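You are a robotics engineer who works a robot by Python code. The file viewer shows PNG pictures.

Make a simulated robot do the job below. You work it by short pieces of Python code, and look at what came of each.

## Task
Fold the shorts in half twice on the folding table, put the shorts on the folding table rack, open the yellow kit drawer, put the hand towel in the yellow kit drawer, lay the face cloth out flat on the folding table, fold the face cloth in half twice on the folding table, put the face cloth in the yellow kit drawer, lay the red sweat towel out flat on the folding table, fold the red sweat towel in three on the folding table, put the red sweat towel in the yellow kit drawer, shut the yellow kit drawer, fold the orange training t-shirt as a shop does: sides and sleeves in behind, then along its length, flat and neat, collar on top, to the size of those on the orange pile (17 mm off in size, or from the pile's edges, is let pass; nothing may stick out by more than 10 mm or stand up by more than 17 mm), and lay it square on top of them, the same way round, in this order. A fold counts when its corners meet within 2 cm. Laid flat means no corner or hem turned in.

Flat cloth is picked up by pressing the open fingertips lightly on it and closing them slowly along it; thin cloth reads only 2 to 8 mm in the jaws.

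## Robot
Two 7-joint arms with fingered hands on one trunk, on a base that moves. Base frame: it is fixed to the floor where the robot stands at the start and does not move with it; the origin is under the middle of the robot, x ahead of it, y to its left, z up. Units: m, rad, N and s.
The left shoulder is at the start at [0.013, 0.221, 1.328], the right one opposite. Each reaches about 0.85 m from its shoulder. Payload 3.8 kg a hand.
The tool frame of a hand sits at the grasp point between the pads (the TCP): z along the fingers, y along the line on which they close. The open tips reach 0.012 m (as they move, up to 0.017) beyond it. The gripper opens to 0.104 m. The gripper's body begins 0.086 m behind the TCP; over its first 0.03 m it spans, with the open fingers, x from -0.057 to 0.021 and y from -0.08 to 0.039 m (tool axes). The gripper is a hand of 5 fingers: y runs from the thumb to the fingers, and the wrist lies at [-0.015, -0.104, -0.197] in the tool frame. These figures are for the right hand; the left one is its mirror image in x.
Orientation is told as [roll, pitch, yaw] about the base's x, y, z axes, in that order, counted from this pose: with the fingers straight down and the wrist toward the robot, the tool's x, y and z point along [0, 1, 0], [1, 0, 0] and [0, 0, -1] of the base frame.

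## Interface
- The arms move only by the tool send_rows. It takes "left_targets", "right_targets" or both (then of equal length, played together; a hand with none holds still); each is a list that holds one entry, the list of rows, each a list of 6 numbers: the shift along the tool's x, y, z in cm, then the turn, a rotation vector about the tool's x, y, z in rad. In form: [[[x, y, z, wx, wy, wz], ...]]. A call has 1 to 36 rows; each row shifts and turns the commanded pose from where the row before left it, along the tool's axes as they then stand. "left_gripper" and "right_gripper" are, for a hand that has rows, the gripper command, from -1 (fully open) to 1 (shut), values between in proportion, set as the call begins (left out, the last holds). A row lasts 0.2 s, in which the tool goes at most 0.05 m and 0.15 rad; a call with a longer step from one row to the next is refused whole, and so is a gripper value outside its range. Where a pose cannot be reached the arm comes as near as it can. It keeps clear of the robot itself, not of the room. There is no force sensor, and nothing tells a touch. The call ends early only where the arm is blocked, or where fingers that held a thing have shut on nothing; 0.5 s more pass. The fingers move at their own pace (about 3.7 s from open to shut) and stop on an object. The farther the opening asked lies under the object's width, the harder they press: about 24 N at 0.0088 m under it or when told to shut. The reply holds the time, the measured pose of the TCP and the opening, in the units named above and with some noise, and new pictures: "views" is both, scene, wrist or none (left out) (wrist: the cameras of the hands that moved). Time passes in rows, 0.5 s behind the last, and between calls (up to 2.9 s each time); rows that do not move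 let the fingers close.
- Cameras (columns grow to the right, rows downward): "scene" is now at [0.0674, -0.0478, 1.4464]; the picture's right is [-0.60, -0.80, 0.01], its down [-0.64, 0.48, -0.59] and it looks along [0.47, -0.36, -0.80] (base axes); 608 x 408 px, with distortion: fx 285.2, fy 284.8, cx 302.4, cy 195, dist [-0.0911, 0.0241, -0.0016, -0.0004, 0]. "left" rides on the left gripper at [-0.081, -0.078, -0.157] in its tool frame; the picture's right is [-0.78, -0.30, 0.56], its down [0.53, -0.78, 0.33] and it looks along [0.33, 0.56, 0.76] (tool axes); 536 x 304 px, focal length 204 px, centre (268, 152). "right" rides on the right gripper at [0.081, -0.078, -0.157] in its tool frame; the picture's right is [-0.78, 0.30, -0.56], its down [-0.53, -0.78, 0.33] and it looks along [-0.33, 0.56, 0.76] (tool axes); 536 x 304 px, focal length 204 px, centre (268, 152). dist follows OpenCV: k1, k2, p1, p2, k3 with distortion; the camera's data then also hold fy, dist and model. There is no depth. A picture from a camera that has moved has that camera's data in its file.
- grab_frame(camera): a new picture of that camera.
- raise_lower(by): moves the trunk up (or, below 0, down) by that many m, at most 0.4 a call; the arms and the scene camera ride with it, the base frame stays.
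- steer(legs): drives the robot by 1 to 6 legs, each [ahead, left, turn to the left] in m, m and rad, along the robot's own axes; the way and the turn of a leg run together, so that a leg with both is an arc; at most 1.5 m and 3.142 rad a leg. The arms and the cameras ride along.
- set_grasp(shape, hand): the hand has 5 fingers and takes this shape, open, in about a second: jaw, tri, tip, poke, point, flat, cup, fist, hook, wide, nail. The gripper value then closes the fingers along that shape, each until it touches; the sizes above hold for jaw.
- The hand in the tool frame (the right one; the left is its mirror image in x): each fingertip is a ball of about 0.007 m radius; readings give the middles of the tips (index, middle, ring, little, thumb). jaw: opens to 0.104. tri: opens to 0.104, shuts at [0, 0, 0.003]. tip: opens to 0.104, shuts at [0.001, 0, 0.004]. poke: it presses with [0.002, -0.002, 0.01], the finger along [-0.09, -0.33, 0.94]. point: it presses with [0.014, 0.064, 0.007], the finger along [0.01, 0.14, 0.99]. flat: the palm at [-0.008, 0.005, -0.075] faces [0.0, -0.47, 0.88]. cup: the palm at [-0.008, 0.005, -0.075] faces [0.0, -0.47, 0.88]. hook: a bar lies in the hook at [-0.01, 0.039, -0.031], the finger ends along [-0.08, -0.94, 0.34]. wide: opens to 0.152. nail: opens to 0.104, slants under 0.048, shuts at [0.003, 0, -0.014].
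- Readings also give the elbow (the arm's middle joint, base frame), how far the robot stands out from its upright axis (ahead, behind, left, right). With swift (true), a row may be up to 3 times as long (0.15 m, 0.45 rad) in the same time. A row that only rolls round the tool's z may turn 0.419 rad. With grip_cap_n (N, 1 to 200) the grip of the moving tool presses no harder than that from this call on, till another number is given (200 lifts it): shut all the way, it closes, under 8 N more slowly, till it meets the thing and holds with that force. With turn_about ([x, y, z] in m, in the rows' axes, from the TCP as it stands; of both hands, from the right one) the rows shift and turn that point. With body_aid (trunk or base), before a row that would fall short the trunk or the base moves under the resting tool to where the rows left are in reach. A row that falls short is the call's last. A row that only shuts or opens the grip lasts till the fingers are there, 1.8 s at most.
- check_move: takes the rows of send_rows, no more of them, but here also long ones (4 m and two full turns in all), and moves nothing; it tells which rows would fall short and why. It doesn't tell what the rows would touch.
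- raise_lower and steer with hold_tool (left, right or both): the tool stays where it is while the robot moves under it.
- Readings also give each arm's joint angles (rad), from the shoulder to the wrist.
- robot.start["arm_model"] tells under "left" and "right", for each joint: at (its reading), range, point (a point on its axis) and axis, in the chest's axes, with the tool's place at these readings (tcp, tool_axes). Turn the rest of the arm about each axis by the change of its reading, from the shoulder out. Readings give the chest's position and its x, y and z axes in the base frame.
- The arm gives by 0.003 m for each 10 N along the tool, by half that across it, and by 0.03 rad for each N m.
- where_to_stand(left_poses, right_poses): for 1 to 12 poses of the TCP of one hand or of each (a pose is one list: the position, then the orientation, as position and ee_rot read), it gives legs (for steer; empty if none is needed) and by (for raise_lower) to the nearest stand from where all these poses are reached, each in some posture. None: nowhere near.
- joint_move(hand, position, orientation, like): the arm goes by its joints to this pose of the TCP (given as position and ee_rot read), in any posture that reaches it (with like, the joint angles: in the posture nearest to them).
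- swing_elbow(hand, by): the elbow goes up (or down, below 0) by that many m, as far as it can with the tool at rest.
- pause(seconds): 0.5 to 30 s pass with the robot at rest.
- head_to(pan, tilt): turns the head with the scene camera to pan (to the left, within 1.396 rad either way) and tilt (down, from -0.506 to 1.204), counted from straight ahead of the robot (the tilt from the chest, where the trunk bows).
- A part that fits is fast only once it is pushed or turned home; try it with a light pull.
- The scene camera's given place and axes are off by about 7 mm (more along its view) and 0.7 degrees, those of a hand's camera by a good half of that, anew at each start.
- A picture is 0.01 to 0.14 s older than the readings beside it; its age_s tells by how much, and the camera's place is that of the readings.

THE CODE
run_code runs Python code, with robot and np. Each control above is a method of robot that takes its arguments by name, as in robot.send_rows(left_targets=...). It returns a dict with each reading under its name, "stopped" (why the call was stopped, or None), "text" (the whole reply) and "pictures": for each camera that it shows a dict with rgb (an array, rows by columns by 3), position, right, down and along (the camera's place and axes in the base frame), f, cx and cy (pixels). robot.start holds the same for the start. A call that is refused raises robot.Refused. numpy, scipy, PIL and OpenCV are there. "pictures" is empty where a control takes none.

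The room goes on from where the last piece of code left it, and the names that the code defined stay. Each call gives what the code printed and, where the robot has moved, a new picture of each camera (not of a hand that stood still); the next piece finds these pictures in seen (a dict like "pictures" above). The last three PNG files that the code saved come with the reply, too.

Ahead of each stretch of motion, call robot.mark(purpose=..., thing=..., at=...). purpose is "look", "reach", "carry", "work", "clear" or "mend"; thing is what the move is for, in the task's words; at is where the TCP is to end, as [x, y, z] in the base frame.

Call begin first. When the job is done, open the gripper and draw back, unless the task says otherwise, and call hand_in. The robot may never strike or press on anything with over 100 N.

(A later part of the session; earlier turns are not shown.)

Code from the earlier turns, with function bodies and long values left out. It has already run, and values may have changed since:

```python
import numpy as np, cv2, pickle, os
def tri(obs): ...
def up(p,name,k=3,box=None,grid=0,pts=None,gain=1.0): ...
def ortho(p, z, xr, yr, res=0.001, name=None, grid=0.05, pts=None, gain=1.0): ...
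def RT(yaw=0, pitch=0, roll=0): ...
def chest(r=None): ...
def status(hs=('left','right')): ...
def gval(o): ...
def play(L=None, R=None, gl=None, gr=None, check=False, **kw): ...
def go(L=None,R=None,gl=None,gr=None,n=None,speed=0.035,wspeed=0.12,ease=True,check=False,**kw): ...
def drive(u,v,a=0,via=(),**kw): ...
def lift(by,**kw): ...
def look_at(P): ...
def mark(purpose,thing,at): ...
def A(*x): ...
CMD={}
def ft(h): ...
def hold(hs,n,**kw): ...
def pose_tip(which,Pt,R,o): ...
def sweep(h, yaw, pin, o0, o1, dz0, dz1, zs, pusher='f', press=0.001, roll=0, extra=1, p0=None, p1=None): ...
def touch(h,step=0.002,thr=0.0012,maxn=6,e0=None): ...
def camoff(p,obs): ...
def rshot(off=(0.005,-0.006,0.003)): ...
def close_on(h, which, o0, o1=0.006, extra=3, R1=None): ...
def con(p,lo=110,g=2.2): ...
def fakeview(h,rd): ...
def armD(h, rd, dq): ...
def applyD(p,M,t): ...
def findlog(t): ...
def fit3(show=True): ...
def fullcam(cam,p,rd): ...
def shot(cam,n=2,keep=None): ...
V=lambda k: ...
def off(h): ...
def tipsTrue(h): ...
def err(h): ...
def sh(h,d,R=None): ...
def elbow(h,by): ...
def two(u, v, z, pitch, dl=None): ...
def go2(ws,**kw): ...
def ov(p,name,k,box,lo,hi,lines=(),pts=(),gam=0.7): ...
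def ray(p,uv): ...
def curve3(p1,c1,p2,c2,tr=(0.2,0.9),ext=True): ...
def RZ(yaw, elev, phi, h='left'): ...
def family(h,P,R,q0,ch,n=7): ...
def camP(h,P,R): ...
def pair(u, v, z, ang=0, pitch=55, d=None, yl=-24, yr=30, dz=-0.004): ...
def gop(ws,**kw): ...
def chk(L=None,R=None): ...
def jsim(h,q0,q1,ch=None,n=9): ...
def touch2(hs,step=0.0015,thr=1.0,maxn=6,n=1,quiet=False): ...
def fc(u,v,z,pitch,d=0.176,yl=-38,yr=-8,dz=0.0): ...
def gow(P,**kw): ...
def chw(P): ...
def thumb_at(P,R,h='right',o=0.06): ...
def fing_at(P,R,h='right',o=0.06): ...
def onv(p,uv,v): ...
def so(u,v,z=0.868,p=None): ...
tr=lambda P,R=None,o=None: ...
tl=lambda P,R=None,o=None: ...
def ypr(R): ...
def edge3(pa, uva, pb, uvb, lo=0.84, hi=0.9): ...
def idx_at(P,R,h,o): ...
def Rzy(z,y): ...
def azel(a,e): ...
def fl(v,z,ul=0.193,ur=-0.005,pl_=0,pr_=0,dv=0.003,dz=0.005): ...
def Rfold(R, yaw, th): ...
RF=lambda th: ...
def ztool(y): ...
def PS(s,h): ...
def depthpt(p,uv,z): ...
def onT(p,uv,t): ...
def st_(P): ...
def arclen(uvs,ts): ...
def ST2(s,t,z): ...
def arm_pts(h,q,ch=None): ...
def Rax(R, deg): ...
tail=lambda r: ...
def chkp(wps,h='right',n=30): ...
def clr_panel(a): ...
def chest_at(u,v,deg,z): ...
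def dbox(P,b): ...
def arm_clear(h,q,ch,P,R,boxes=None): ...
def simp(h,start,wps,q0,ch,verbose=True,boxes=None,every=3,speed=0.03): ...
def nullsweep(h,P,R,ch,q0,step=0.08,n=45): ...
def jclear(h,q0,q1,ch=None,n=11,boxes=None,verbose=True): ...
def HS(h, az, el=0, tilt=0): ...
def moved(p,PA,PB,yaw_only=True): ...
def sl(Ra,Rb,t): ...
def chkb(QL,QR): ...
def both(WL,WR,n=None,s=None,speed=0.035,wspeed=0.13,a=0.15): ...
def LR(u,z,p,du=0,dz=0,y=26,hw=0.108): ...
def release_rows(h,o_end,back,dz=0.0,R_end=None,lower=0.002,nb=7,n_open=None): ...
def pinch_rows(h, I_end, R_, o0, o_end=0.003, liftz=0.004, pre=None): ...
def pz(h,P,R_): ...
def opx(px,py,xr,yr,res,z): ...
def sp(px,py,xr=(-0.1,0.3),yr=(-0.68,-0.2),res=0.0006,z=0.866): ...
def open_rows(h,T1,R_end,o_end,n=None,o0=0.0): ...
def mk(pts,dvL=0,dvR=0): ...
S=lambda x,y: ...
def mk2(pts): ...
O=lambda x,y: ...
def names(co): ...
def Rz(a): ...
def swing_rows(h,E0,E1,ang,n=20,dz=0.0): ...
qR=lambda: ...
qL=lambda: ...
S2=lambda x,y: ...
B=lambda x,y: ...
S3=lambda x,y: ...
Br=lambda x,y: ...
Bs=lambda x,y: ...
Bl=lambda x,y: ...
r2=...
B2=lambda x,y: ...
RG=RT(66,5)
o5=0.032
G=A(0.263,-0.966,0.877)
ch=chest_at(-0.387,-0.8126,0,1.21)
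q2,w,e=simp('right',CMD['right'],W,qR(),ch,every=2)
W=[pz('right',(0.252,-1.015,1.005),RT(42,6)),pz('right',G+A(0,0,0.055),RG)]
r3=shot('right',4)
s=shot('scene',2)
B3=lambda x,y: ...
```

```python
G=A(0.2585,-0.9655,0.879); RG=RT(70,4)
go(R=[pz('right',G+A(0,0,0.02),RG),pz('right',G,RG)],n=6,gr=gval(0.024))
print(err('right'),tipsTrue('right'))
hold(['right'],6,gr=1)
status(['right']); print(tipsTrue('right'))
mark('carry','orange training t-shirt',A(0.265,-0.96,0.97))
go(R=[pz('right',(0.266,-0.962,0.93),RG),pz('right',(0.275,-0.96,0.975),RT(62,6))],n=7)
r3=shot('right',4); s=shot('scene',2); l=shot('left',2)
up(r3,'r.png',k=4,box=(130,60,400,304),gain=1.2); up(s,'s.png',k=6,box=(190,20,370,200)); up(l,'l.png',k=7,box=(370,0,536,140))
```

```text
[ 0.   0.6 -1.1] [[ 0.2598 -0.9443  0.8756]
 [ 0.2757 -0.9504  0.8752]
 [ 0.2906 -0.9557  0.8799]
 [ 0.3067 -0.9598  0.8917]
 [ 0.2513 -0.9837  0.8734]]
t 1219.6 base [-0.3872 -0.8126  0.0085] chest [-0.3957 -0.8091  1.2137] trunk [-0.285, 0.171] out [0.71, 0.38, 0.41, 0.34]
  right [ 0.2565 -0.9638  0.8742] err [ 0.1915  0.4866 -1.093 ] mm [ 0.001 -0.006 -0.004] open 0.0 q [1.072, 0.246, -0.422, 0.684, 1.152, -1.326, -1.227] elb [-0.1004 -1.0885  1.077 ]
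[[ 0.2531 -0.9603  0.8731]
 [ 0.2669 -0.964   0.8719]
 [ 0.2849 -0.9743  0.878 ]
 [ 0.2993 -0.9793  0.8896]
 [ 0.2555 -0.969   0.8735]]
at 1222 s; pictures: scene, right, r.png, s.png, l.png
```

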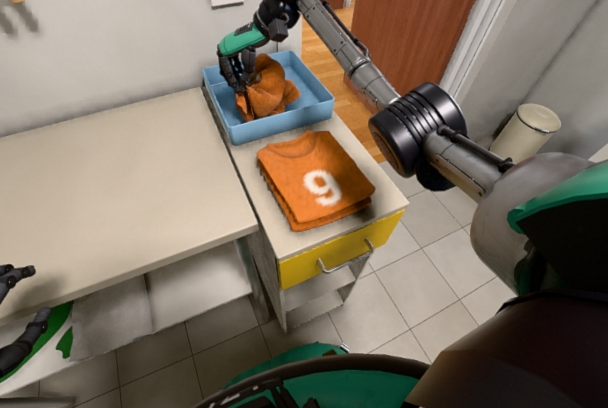

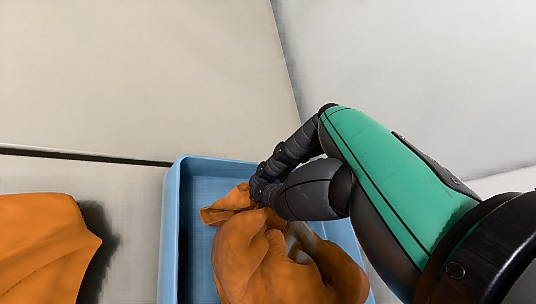

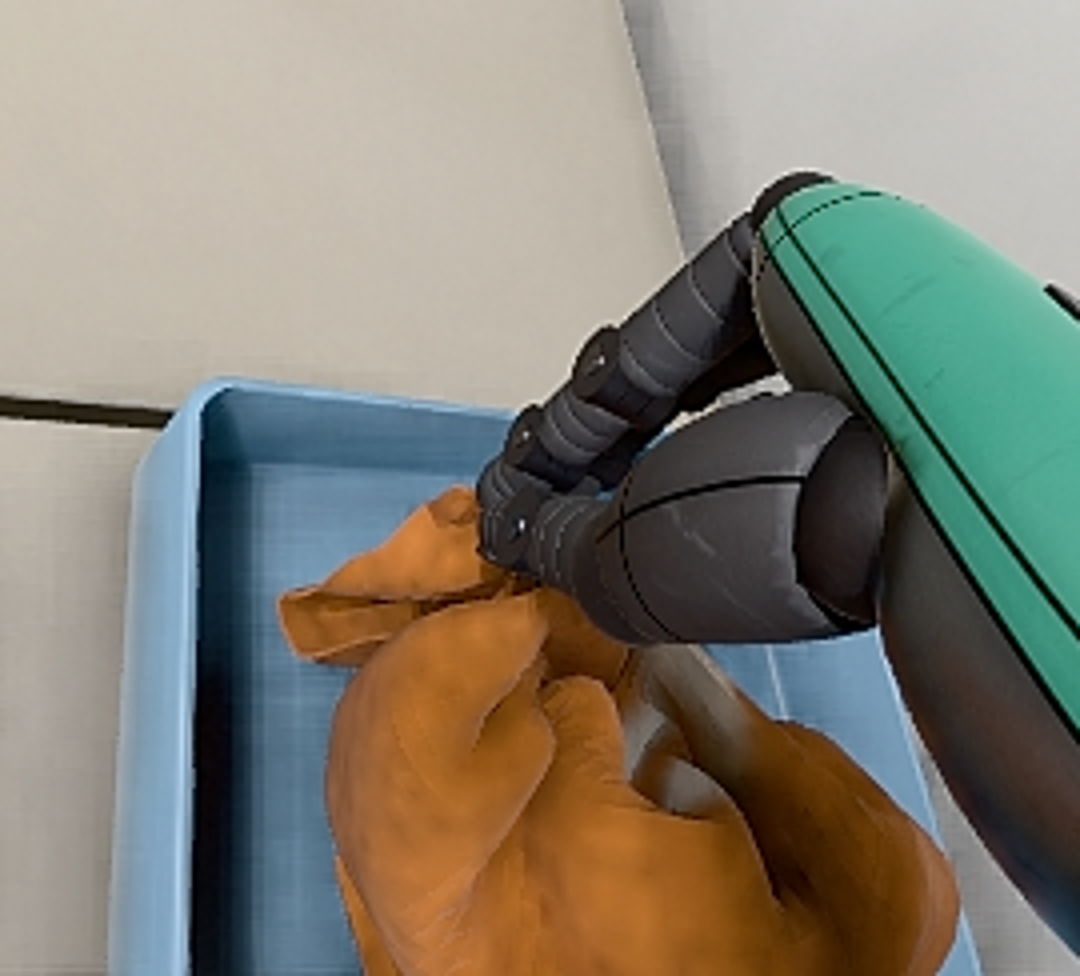

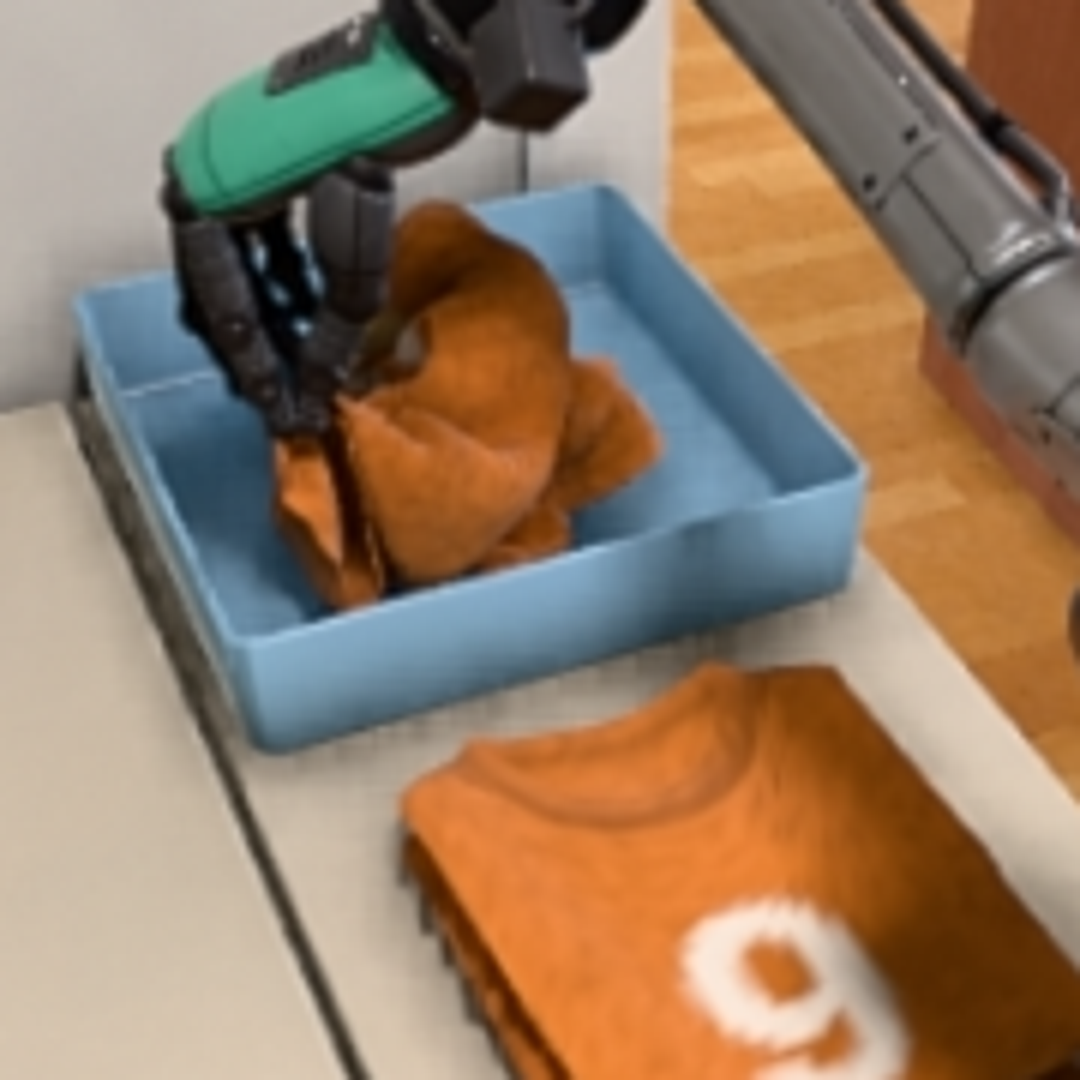

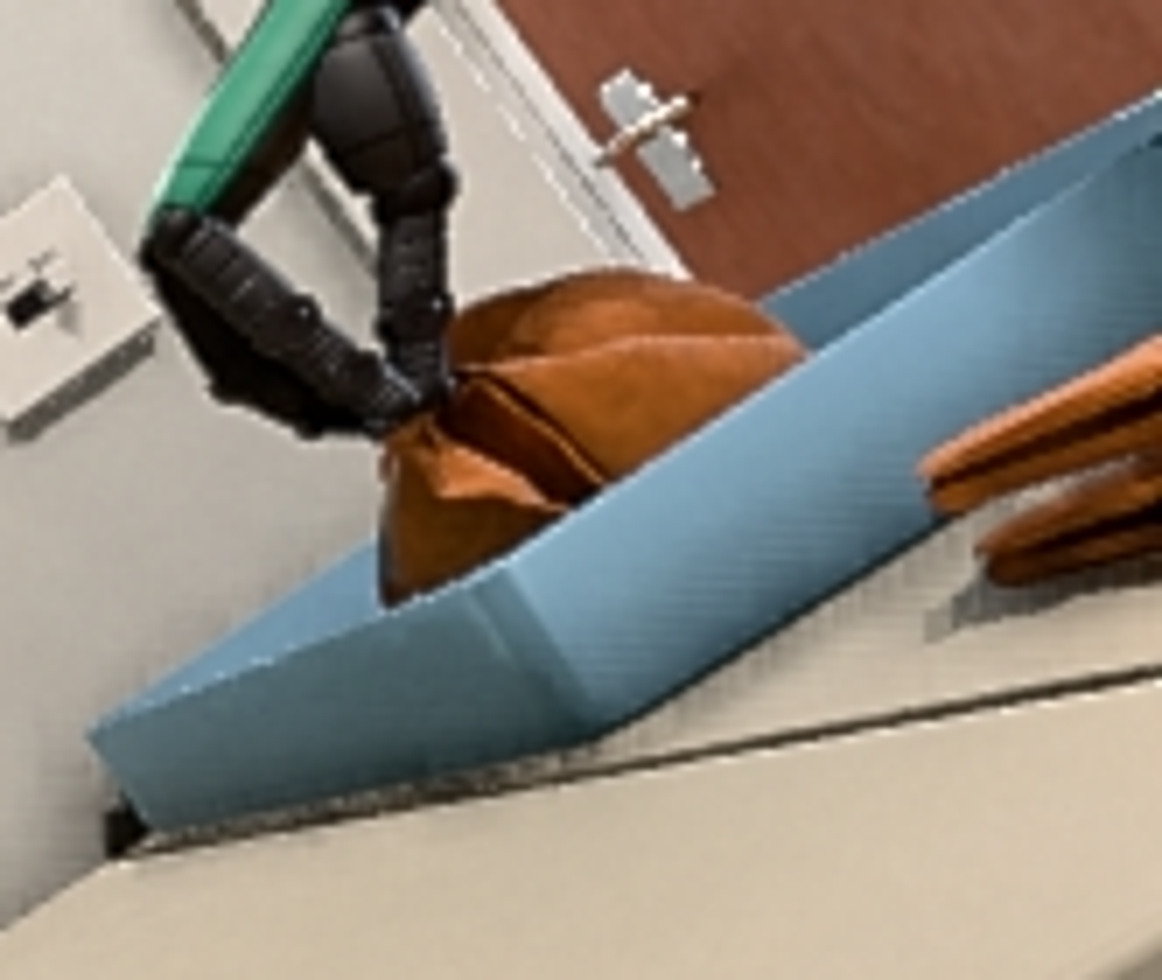

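```python
mark('carry','orange training t-shirt',A(0.26,-0.96,1.42))
lift(0.165)
W=[pz('right',(0.285,-0.985,1.25),RT(50,22)),pz('right',(0.285,-0.99,1.40),RT(35,45))]
if chkp(W):
    go(R=W,n=14)
look_at(A(0.25,-0.95,1.15))
status(['left','right'])
r3=shot('right',2); s=shot('scene',2); l=shot('left',2)
up(r3,'r.png',k=2,gain=1.2); up(s,'s.png',k=2); up(l,'l.png',k=2)
```

```text
7 every row is in reach
t 1229.5 base [-0.3872 -0.8126  0.0085] chest [-0.4178 -0.8092  1.3803] trunk [-0.45, 0.006] out [0.7, 0.38, 0.41, 0.38]
  left [-0.0455 -0.5699  1.1296] err [-0.3805 -0.4418  0.9   ] mm [0. 0. 0.] open 0.0498 q [-0.967, 0.407, 0.232, 2.461, 0.141, 0.108, 0.276] elb [-0.5818 -0.4668  1.206 ]
  right [ 0.2833 -0.9894  1.3968] err [ 0.3279 -0.7911  1.0265] mm [-0.     0.006  0.001] open 0.0 q [0.969, 0.218, 0.045, 1.414, 0.92, -1.159, -0.51] elb [-0.1257 -1.0931  1.244 ]
at 1230 s; pictures: scene, right, left, r.png, s.png, l.png
```

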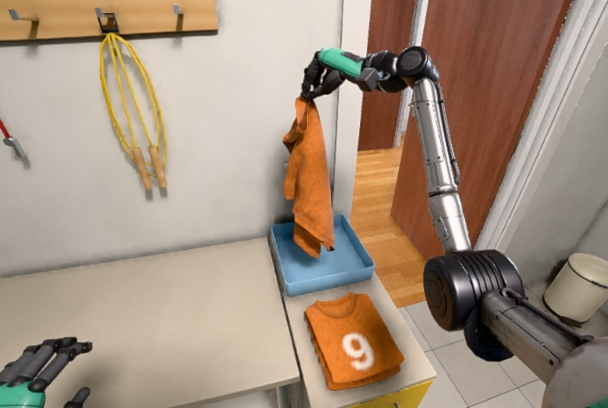

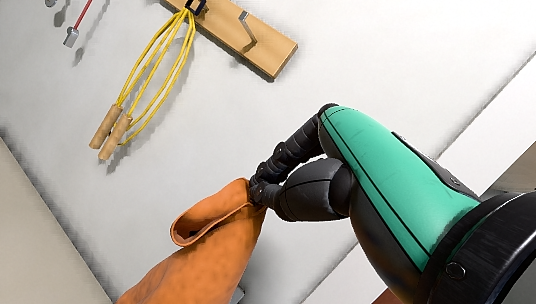

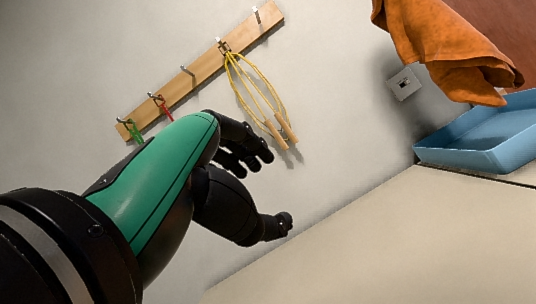

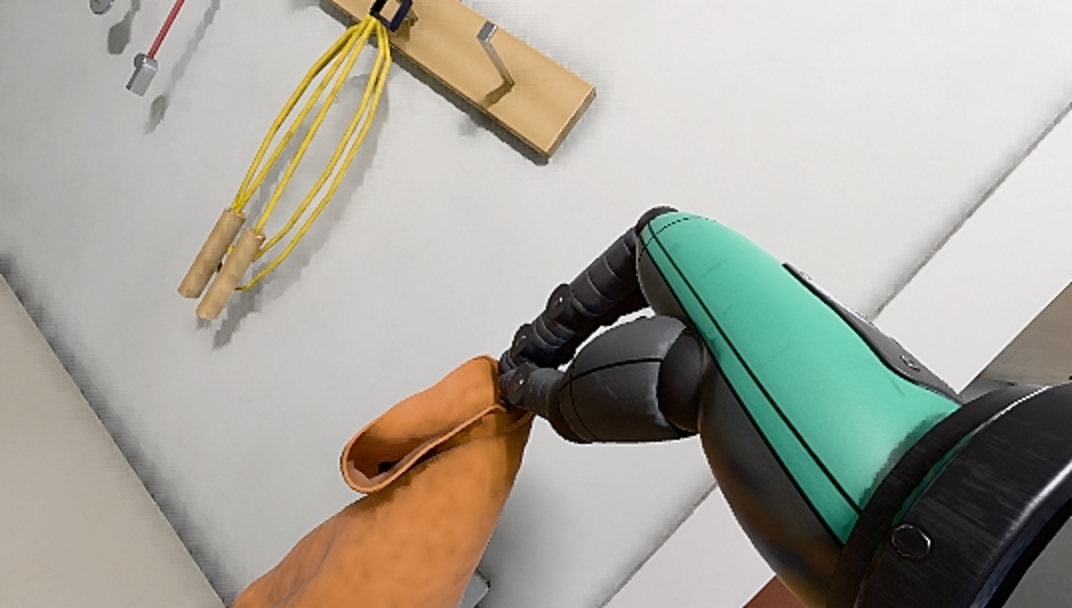

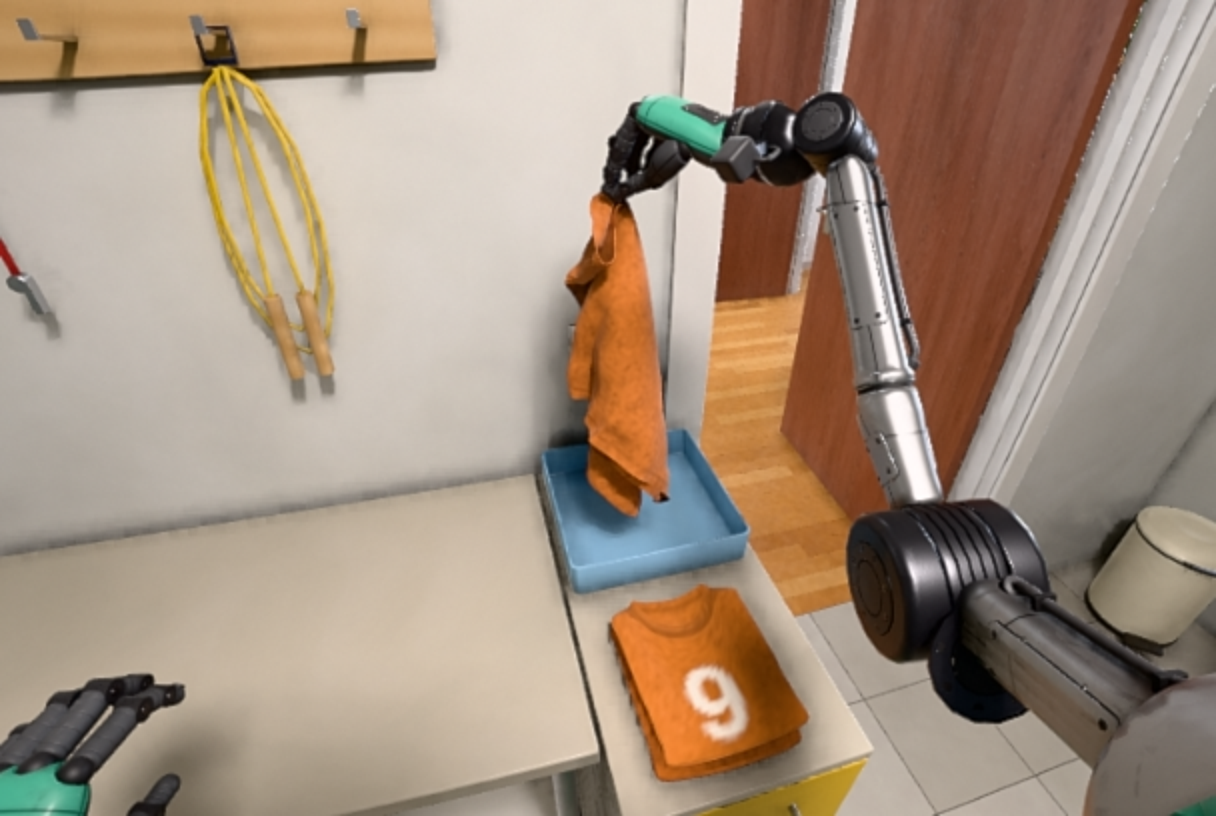

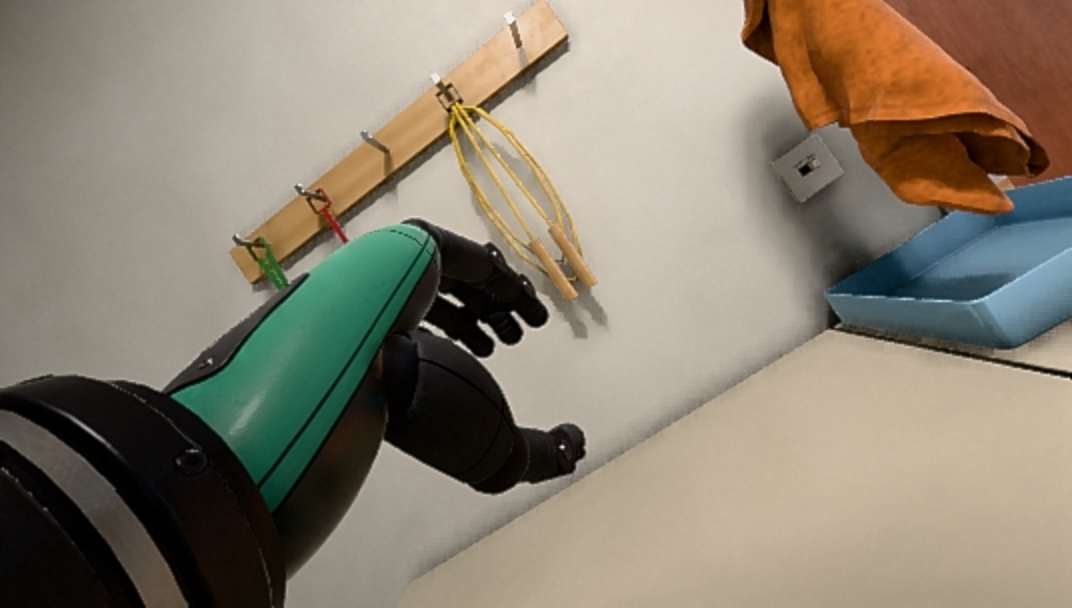

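```python
s=shot('scene',4); l=shot('left',4); r3=shot('right',4)
up(s,'s.png',k=6,box=(250,80,370,270),gain=1.15); up(l,'l.png',k=6,box=(355,0,536,120),gain=1.3); up(r3,'r.png',k=6,box=(110,160,290,304),gain=1.15)
```

```text
at 1230 s; pictures: s.png, l.png, r.png
```

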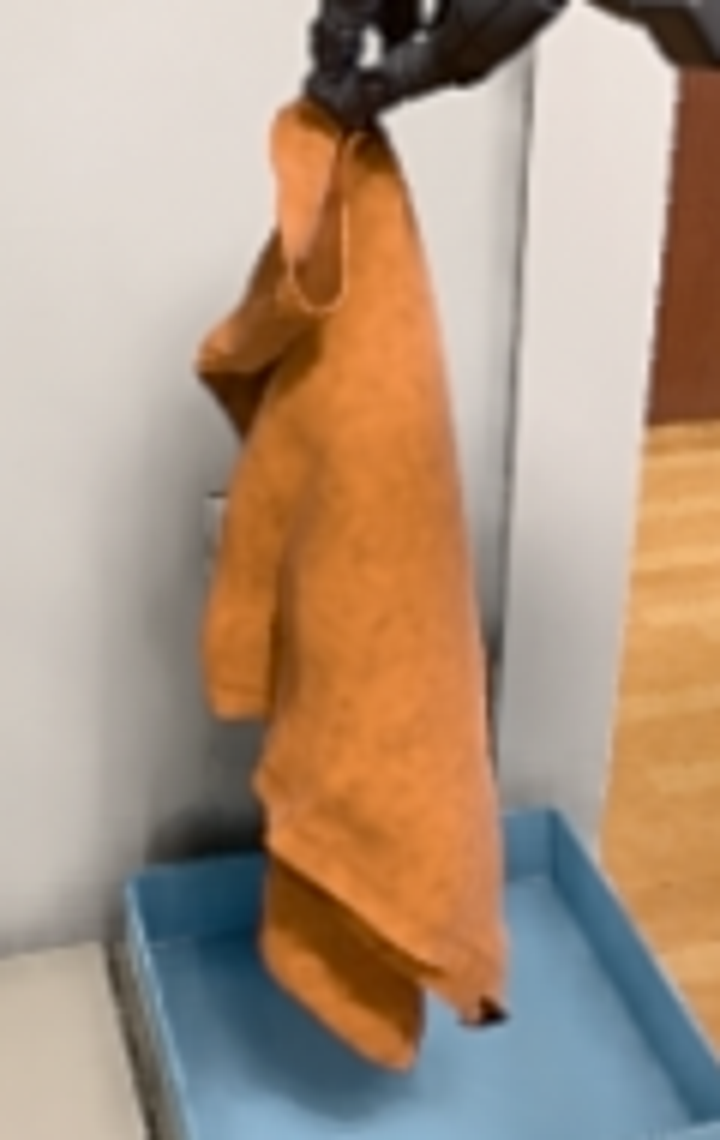

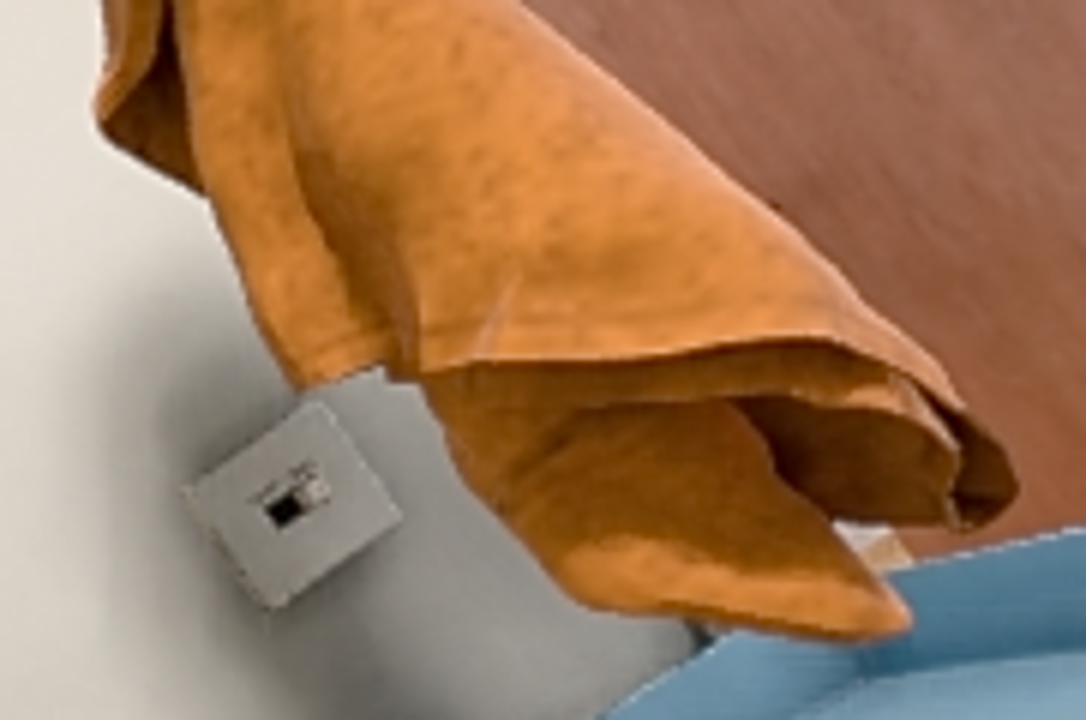

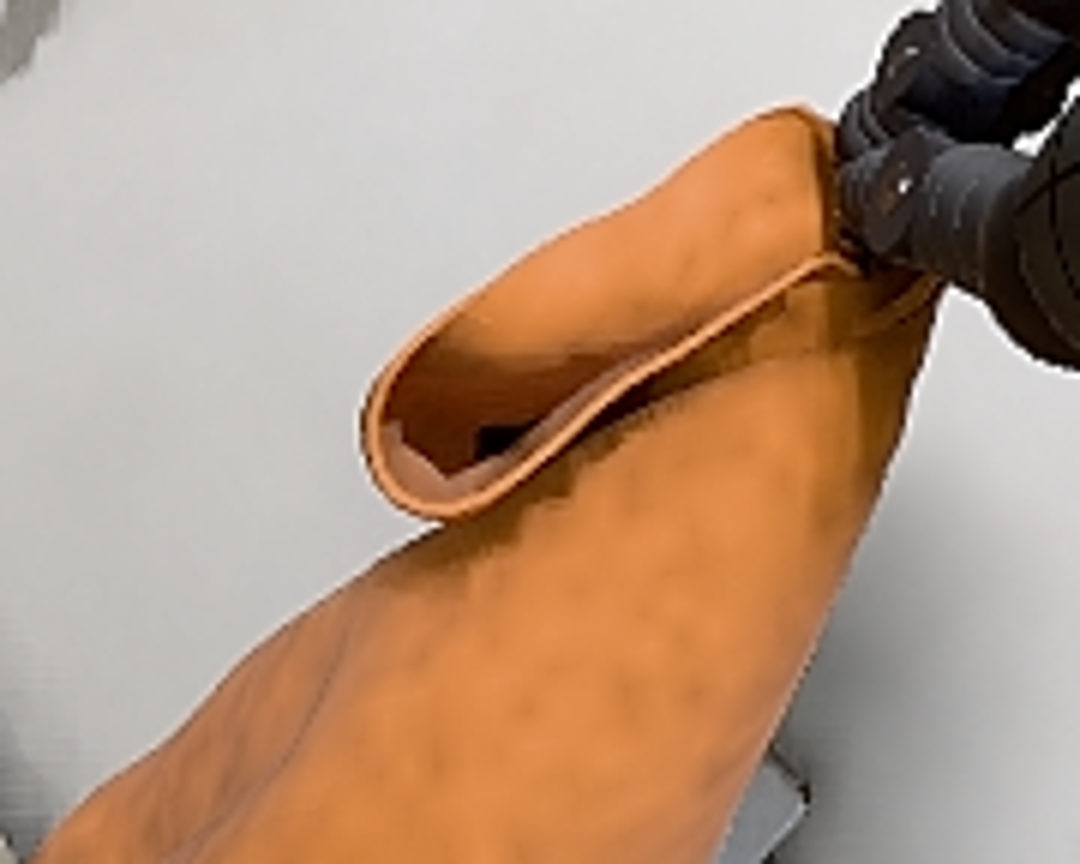

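```python
mark('carry','orange training t-shirt',A(0.0,-0.47,1.38))
drive(-0.57,-0.45,0)
W=[pz('right',(0.0,-0.50,1.385),RT(35,45))]
WL=[pz('left',(-0.17,-0.20,1.13),RT(-35,62))]
QL,QR=both(WL,W)
if chkb(QL,QR): play(L=QL,R=QR,gl=gval(0.04))
look_at(A(0.0,-0.48,1.15))
robot.pause(seconds=1.0)
status(['left','right'])
r3=shot('right',2); s=shot('scene',2); l=shot('left',2)
up(r3,'r.png',k=2,gain=1.2); up(s,'s.png',k=4,box=(190,50,420,330)); up(l,'l.png',k=2)
```

```text
left max step 0.93 0.07
right max step 2.89 0.002
['every row is in reach']
t 1236.5 base [-0.5696 -0.4506 -0.0055] chest [-0.5981 -0.4492  1.3801] trunk [-0.451, 0.006] out [0.6, 0.36, 0.54, 0.34]
  left [-0.1701 -0.1976  1.1312] err [-0.5447  1.886   0.0068] mm [ 0.004 -0.    -0.001] open 0.0398 q [-0.759, 0.974, 0.209, 2.068, 0.26, 0.536, 0.579] elb [-0.6446  0.0171  1.2452]
  right [-0.0013 -0.4991  1.3812] err [-1.1029  1.2379  0.6733] mm [-0.003  0.002  0.001] open 0.0 q [0.738, 0.223, -0.25, 1.944, 0.663, -1.127, -0.021] elb [-0.3459 -0.7286  1.188 ]
at 1239 s; pictures: scene, right, left, r.png, s.png, l.png
```

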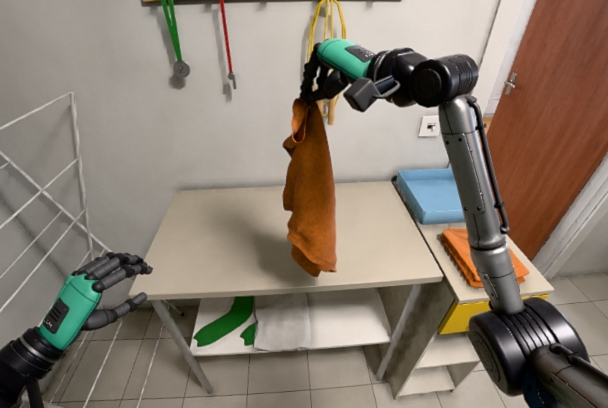

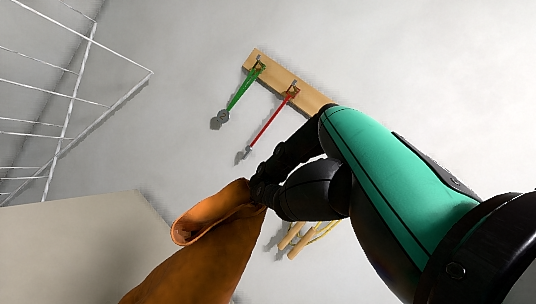

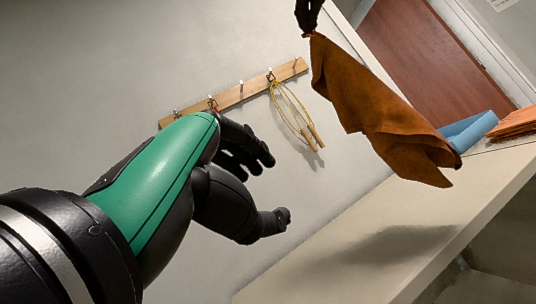

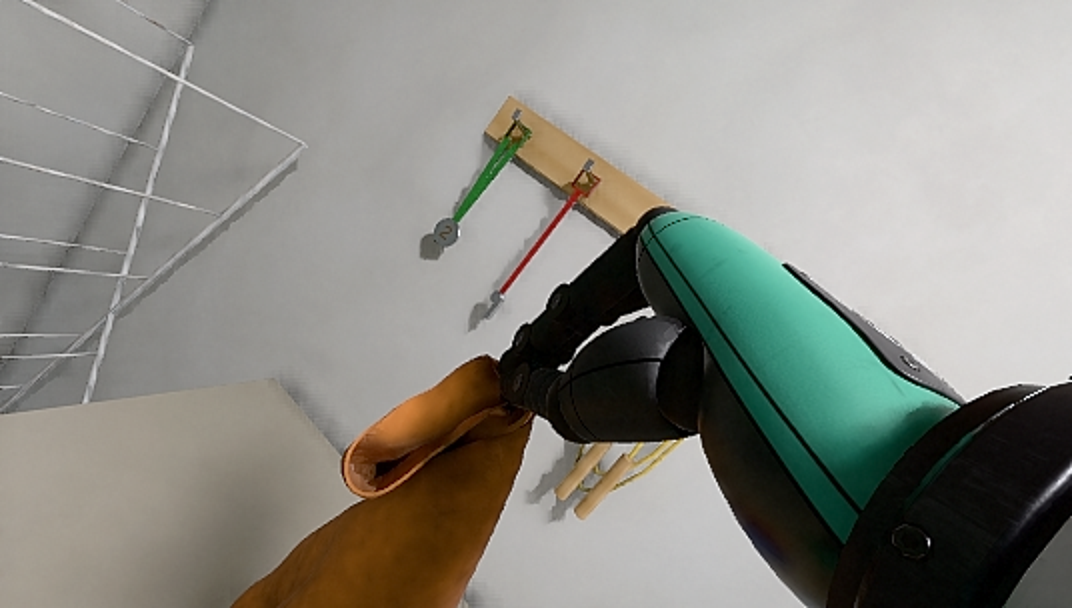

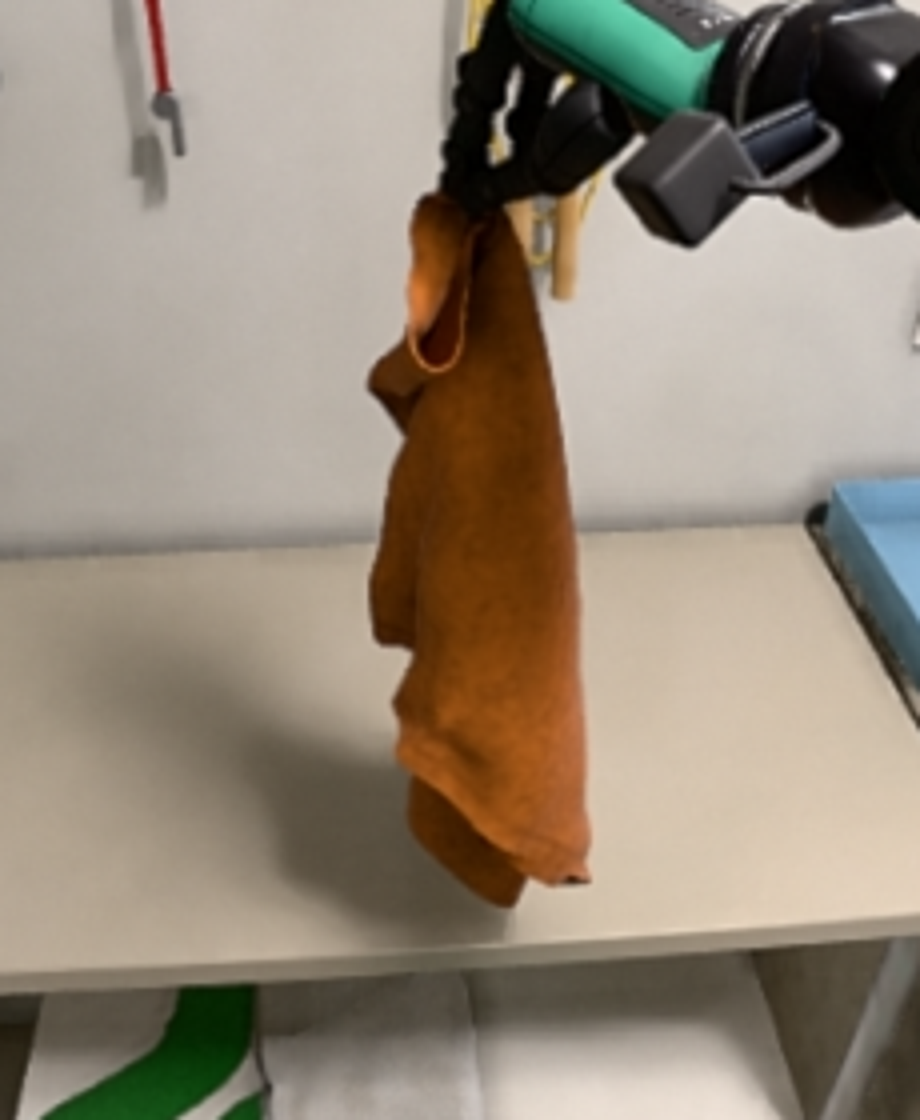

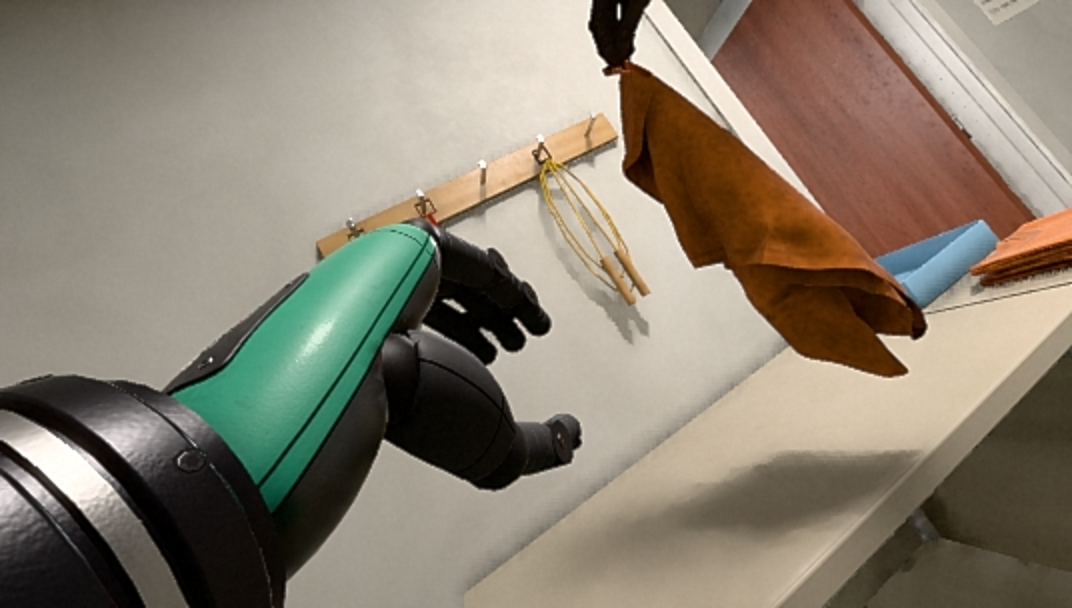

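```python
s=shot('scene',6); l=shot('left',6); r3=shot('right',6)
from PIL import Image
def upg(p,name,k,box,g=0.55):
    q=dict(p); q['rgb']=(255*(p['rgb']/255.0)**g).astype(np.uint8); up(q,name,k=k,box=box)
upg(s,'s.png',6,(260,85,360,290)); upg(l,'l.png',6,(285,10,475,200)); upg(r3,'r.png',6,(110,160,290,304))
Bs=lambda x,y:(190+x/4,50+y/4); H=lambda x,y:(x/2,y/2)
for nm,a,b in (('c1',(367,380),(624,172)),('c2',(375,640),(696,267)),('c3',(510,907),(907,374)),('c4',(590,880),(927,328)),('c5',(410,828),(800,353)),('c6',(394,705),(726,267))):
    print(nm,tri([(s,Bs(*a)),(l,H(*b))]))
print('loop',tri([(s,Bs(437,373)),(r3,H(350,485))]))
```

```text
c1 (array([ 0.0455, -0.4503,  1.2706]), [array([0.2, 0.1]), array([-0.2, -0. ])])
c2 (array([ 0.0191, -0.4435,  1.1285]), [array([-1.6, -1.7]), array([2.7, 0.1])])
c3 (array([-0.0328, -0.5223,  0.9432]), [array([0.1, 0.1]), array([-0.2, -0.1])])
c4 (array([-0.0344, -0.5718,  0.9648]), [array([0.4, 0.7]), array([-1.3, -0.1])])
c5 (array([-0.0131, -0.4597,  1.0062]), [array([-1. , -1.4]), array([2.5, 0.2])])
c6 (array([-0.0134, -0.451 ,  1.1115]), [array([-2.4, -2.7]), array([4.4, 0. ])])
loop (array([-0.0426, -0.4801,  1.3173]), [array([-0.2, -0.2]), array([-0.1,  0.6])])
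at 1240 s; pictures: s.png, l.png, r.png
```

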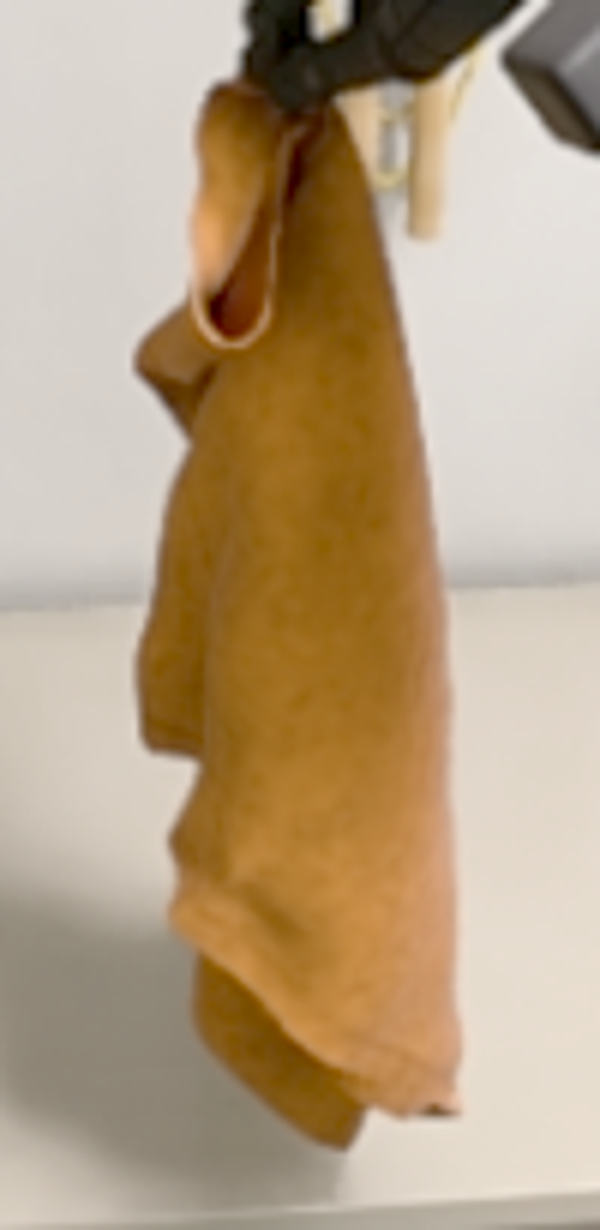

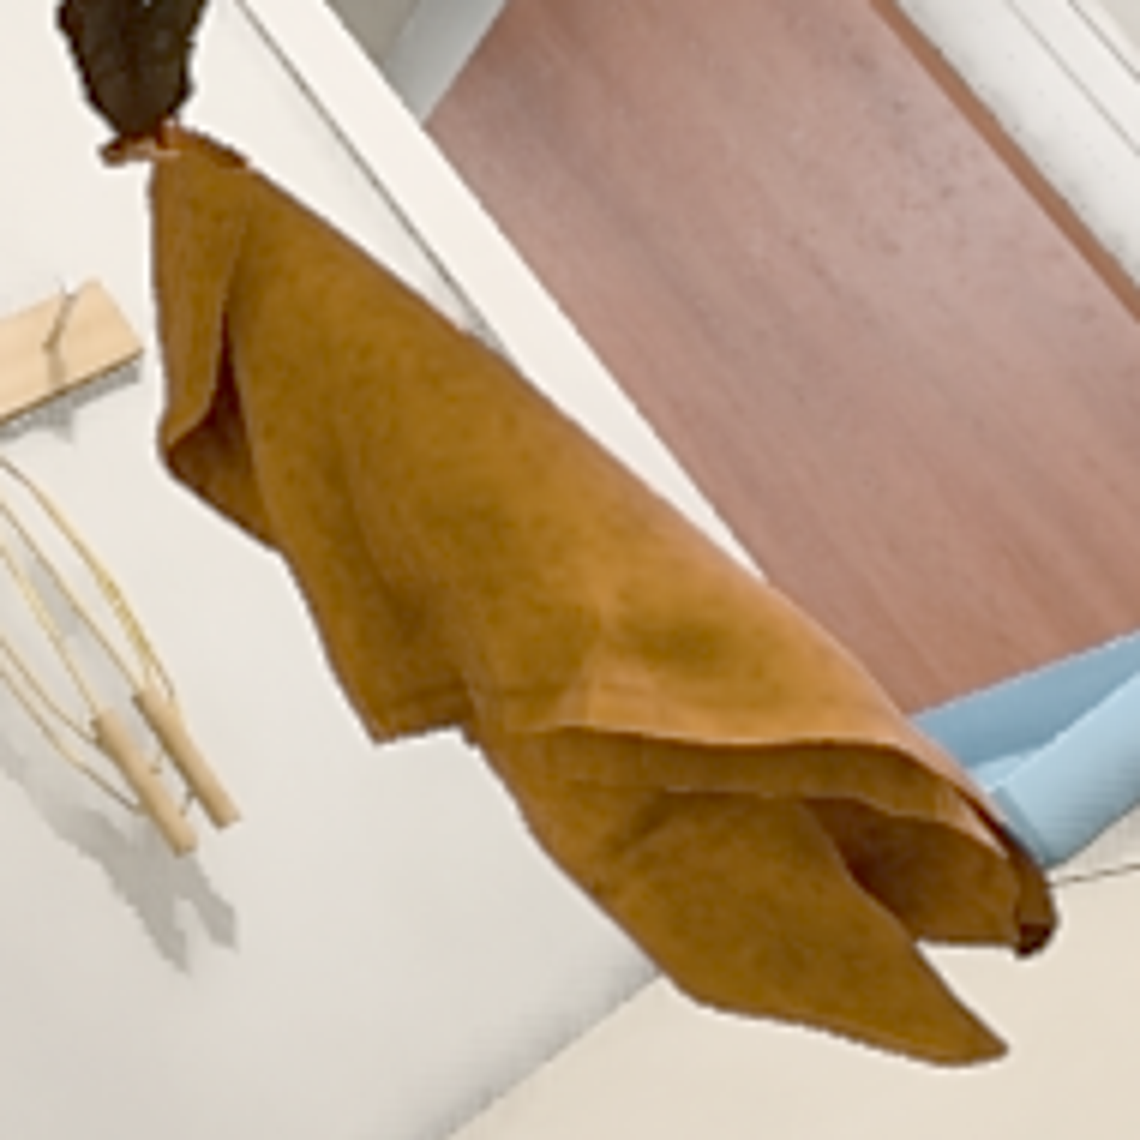

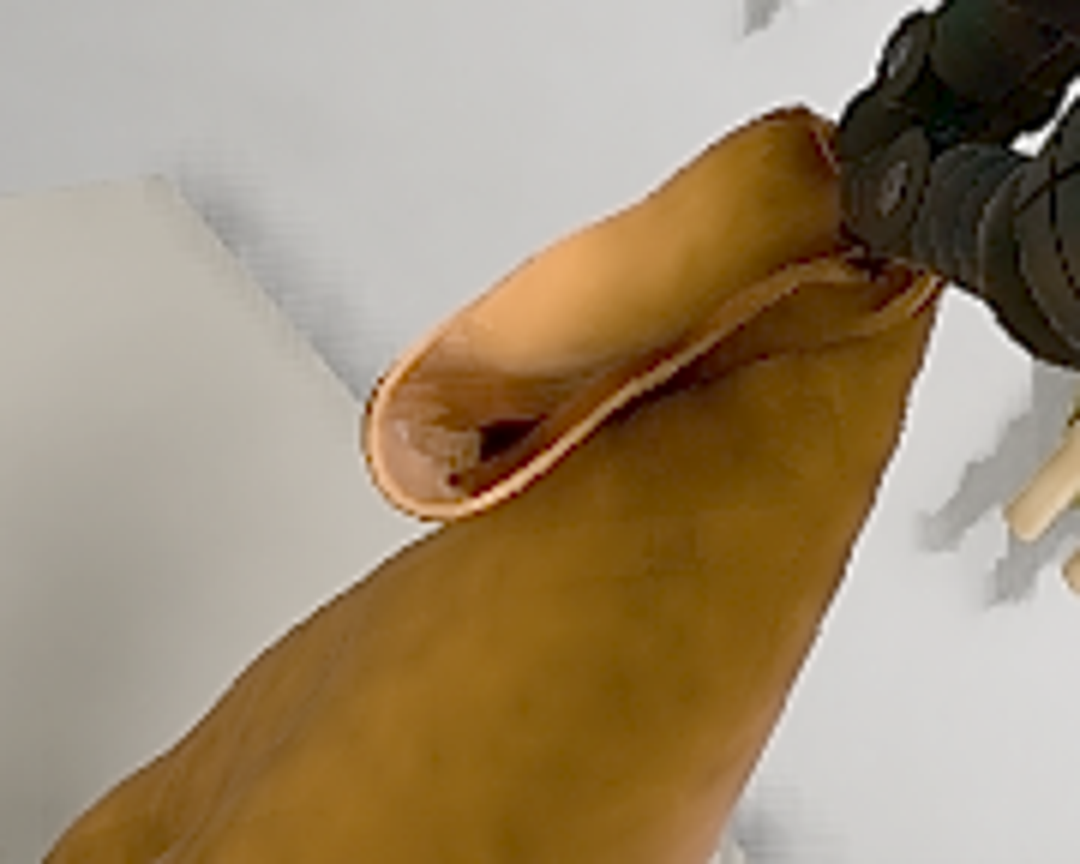

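```python
W=[pz('right',(0.0,-0.60,1.385),RT(-42,40))]
q2,w,e=simp('right',CMD['right'],W,qR(),chest(),every=3); print(w,e)
if chkp(W):
    mark('look','orange training t-shirt',A(0.0,-0.60,1.385))
    go(R=W,n=14)
    robot.pause(seconds=1.0)
    status(['right'])
    s=shot('scene',4); l=shot('left',4); r3=shot('right',4)
    upg(s,'s.png',5,(270,60,450,300)); upg(l,'l.png',6,(285,10,475,200)); upg(r3,'r.png',5,(60,130,300,304))
```

```text
2 [-0.    -0.525  1.381] [ 0.71  0.17 -0.31  2.05  0.2  -1.26  0.26] elb [-0.35 -0.71  1.18] (0.348, (0, 'panel')) 0.0
5 [-0.    -0.551  1.381] [ 0.75  0.1  -0.42  2.04 -0.22 -1.44  0.45] elb [-0.34 -0.69  1.18] (0.366, (0, 'panel')) 0.0
8 [-0.    -0.576  1.381] [ 0.83  0.03 -0.51  1.93 -0.56 -1.64  0.59] elb [-0.33 -0.67  1.2 ] (0.394, (0, 'panel')) 0.0
11 [-0.    -0.601  1.382] [ 0.93 -0.03 -0.56  1.72 -0.81 -1.82  0.71] elb [-0.31 -0.65  1.23] (0.425, (0, 'table')) 0.0
(0.345, (0, 'panel'), 0) 0.0
10 every row is in reach
t 1243.5 base [-0.5696 -0.4506 -0.0055] chest [-0.598  -0.4493  1.3806] trunk [-0.451, 0.006] out [0.58, 0.36, 0.54, 0.33]
  right [-0.0012 -0.5989  1.382 ] err [-1.212   1.8905  0.3524] mm [-0.001 -0.004 -0.003] open 0.0 q [1.058, 0.133, -0.731, 1.723, -0.588, -1.944, 0.864] elb [-0.2938 -0.6908  1.2569]
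at 1245 s; pictures: scene, right, s.png, l.png, r.png
```

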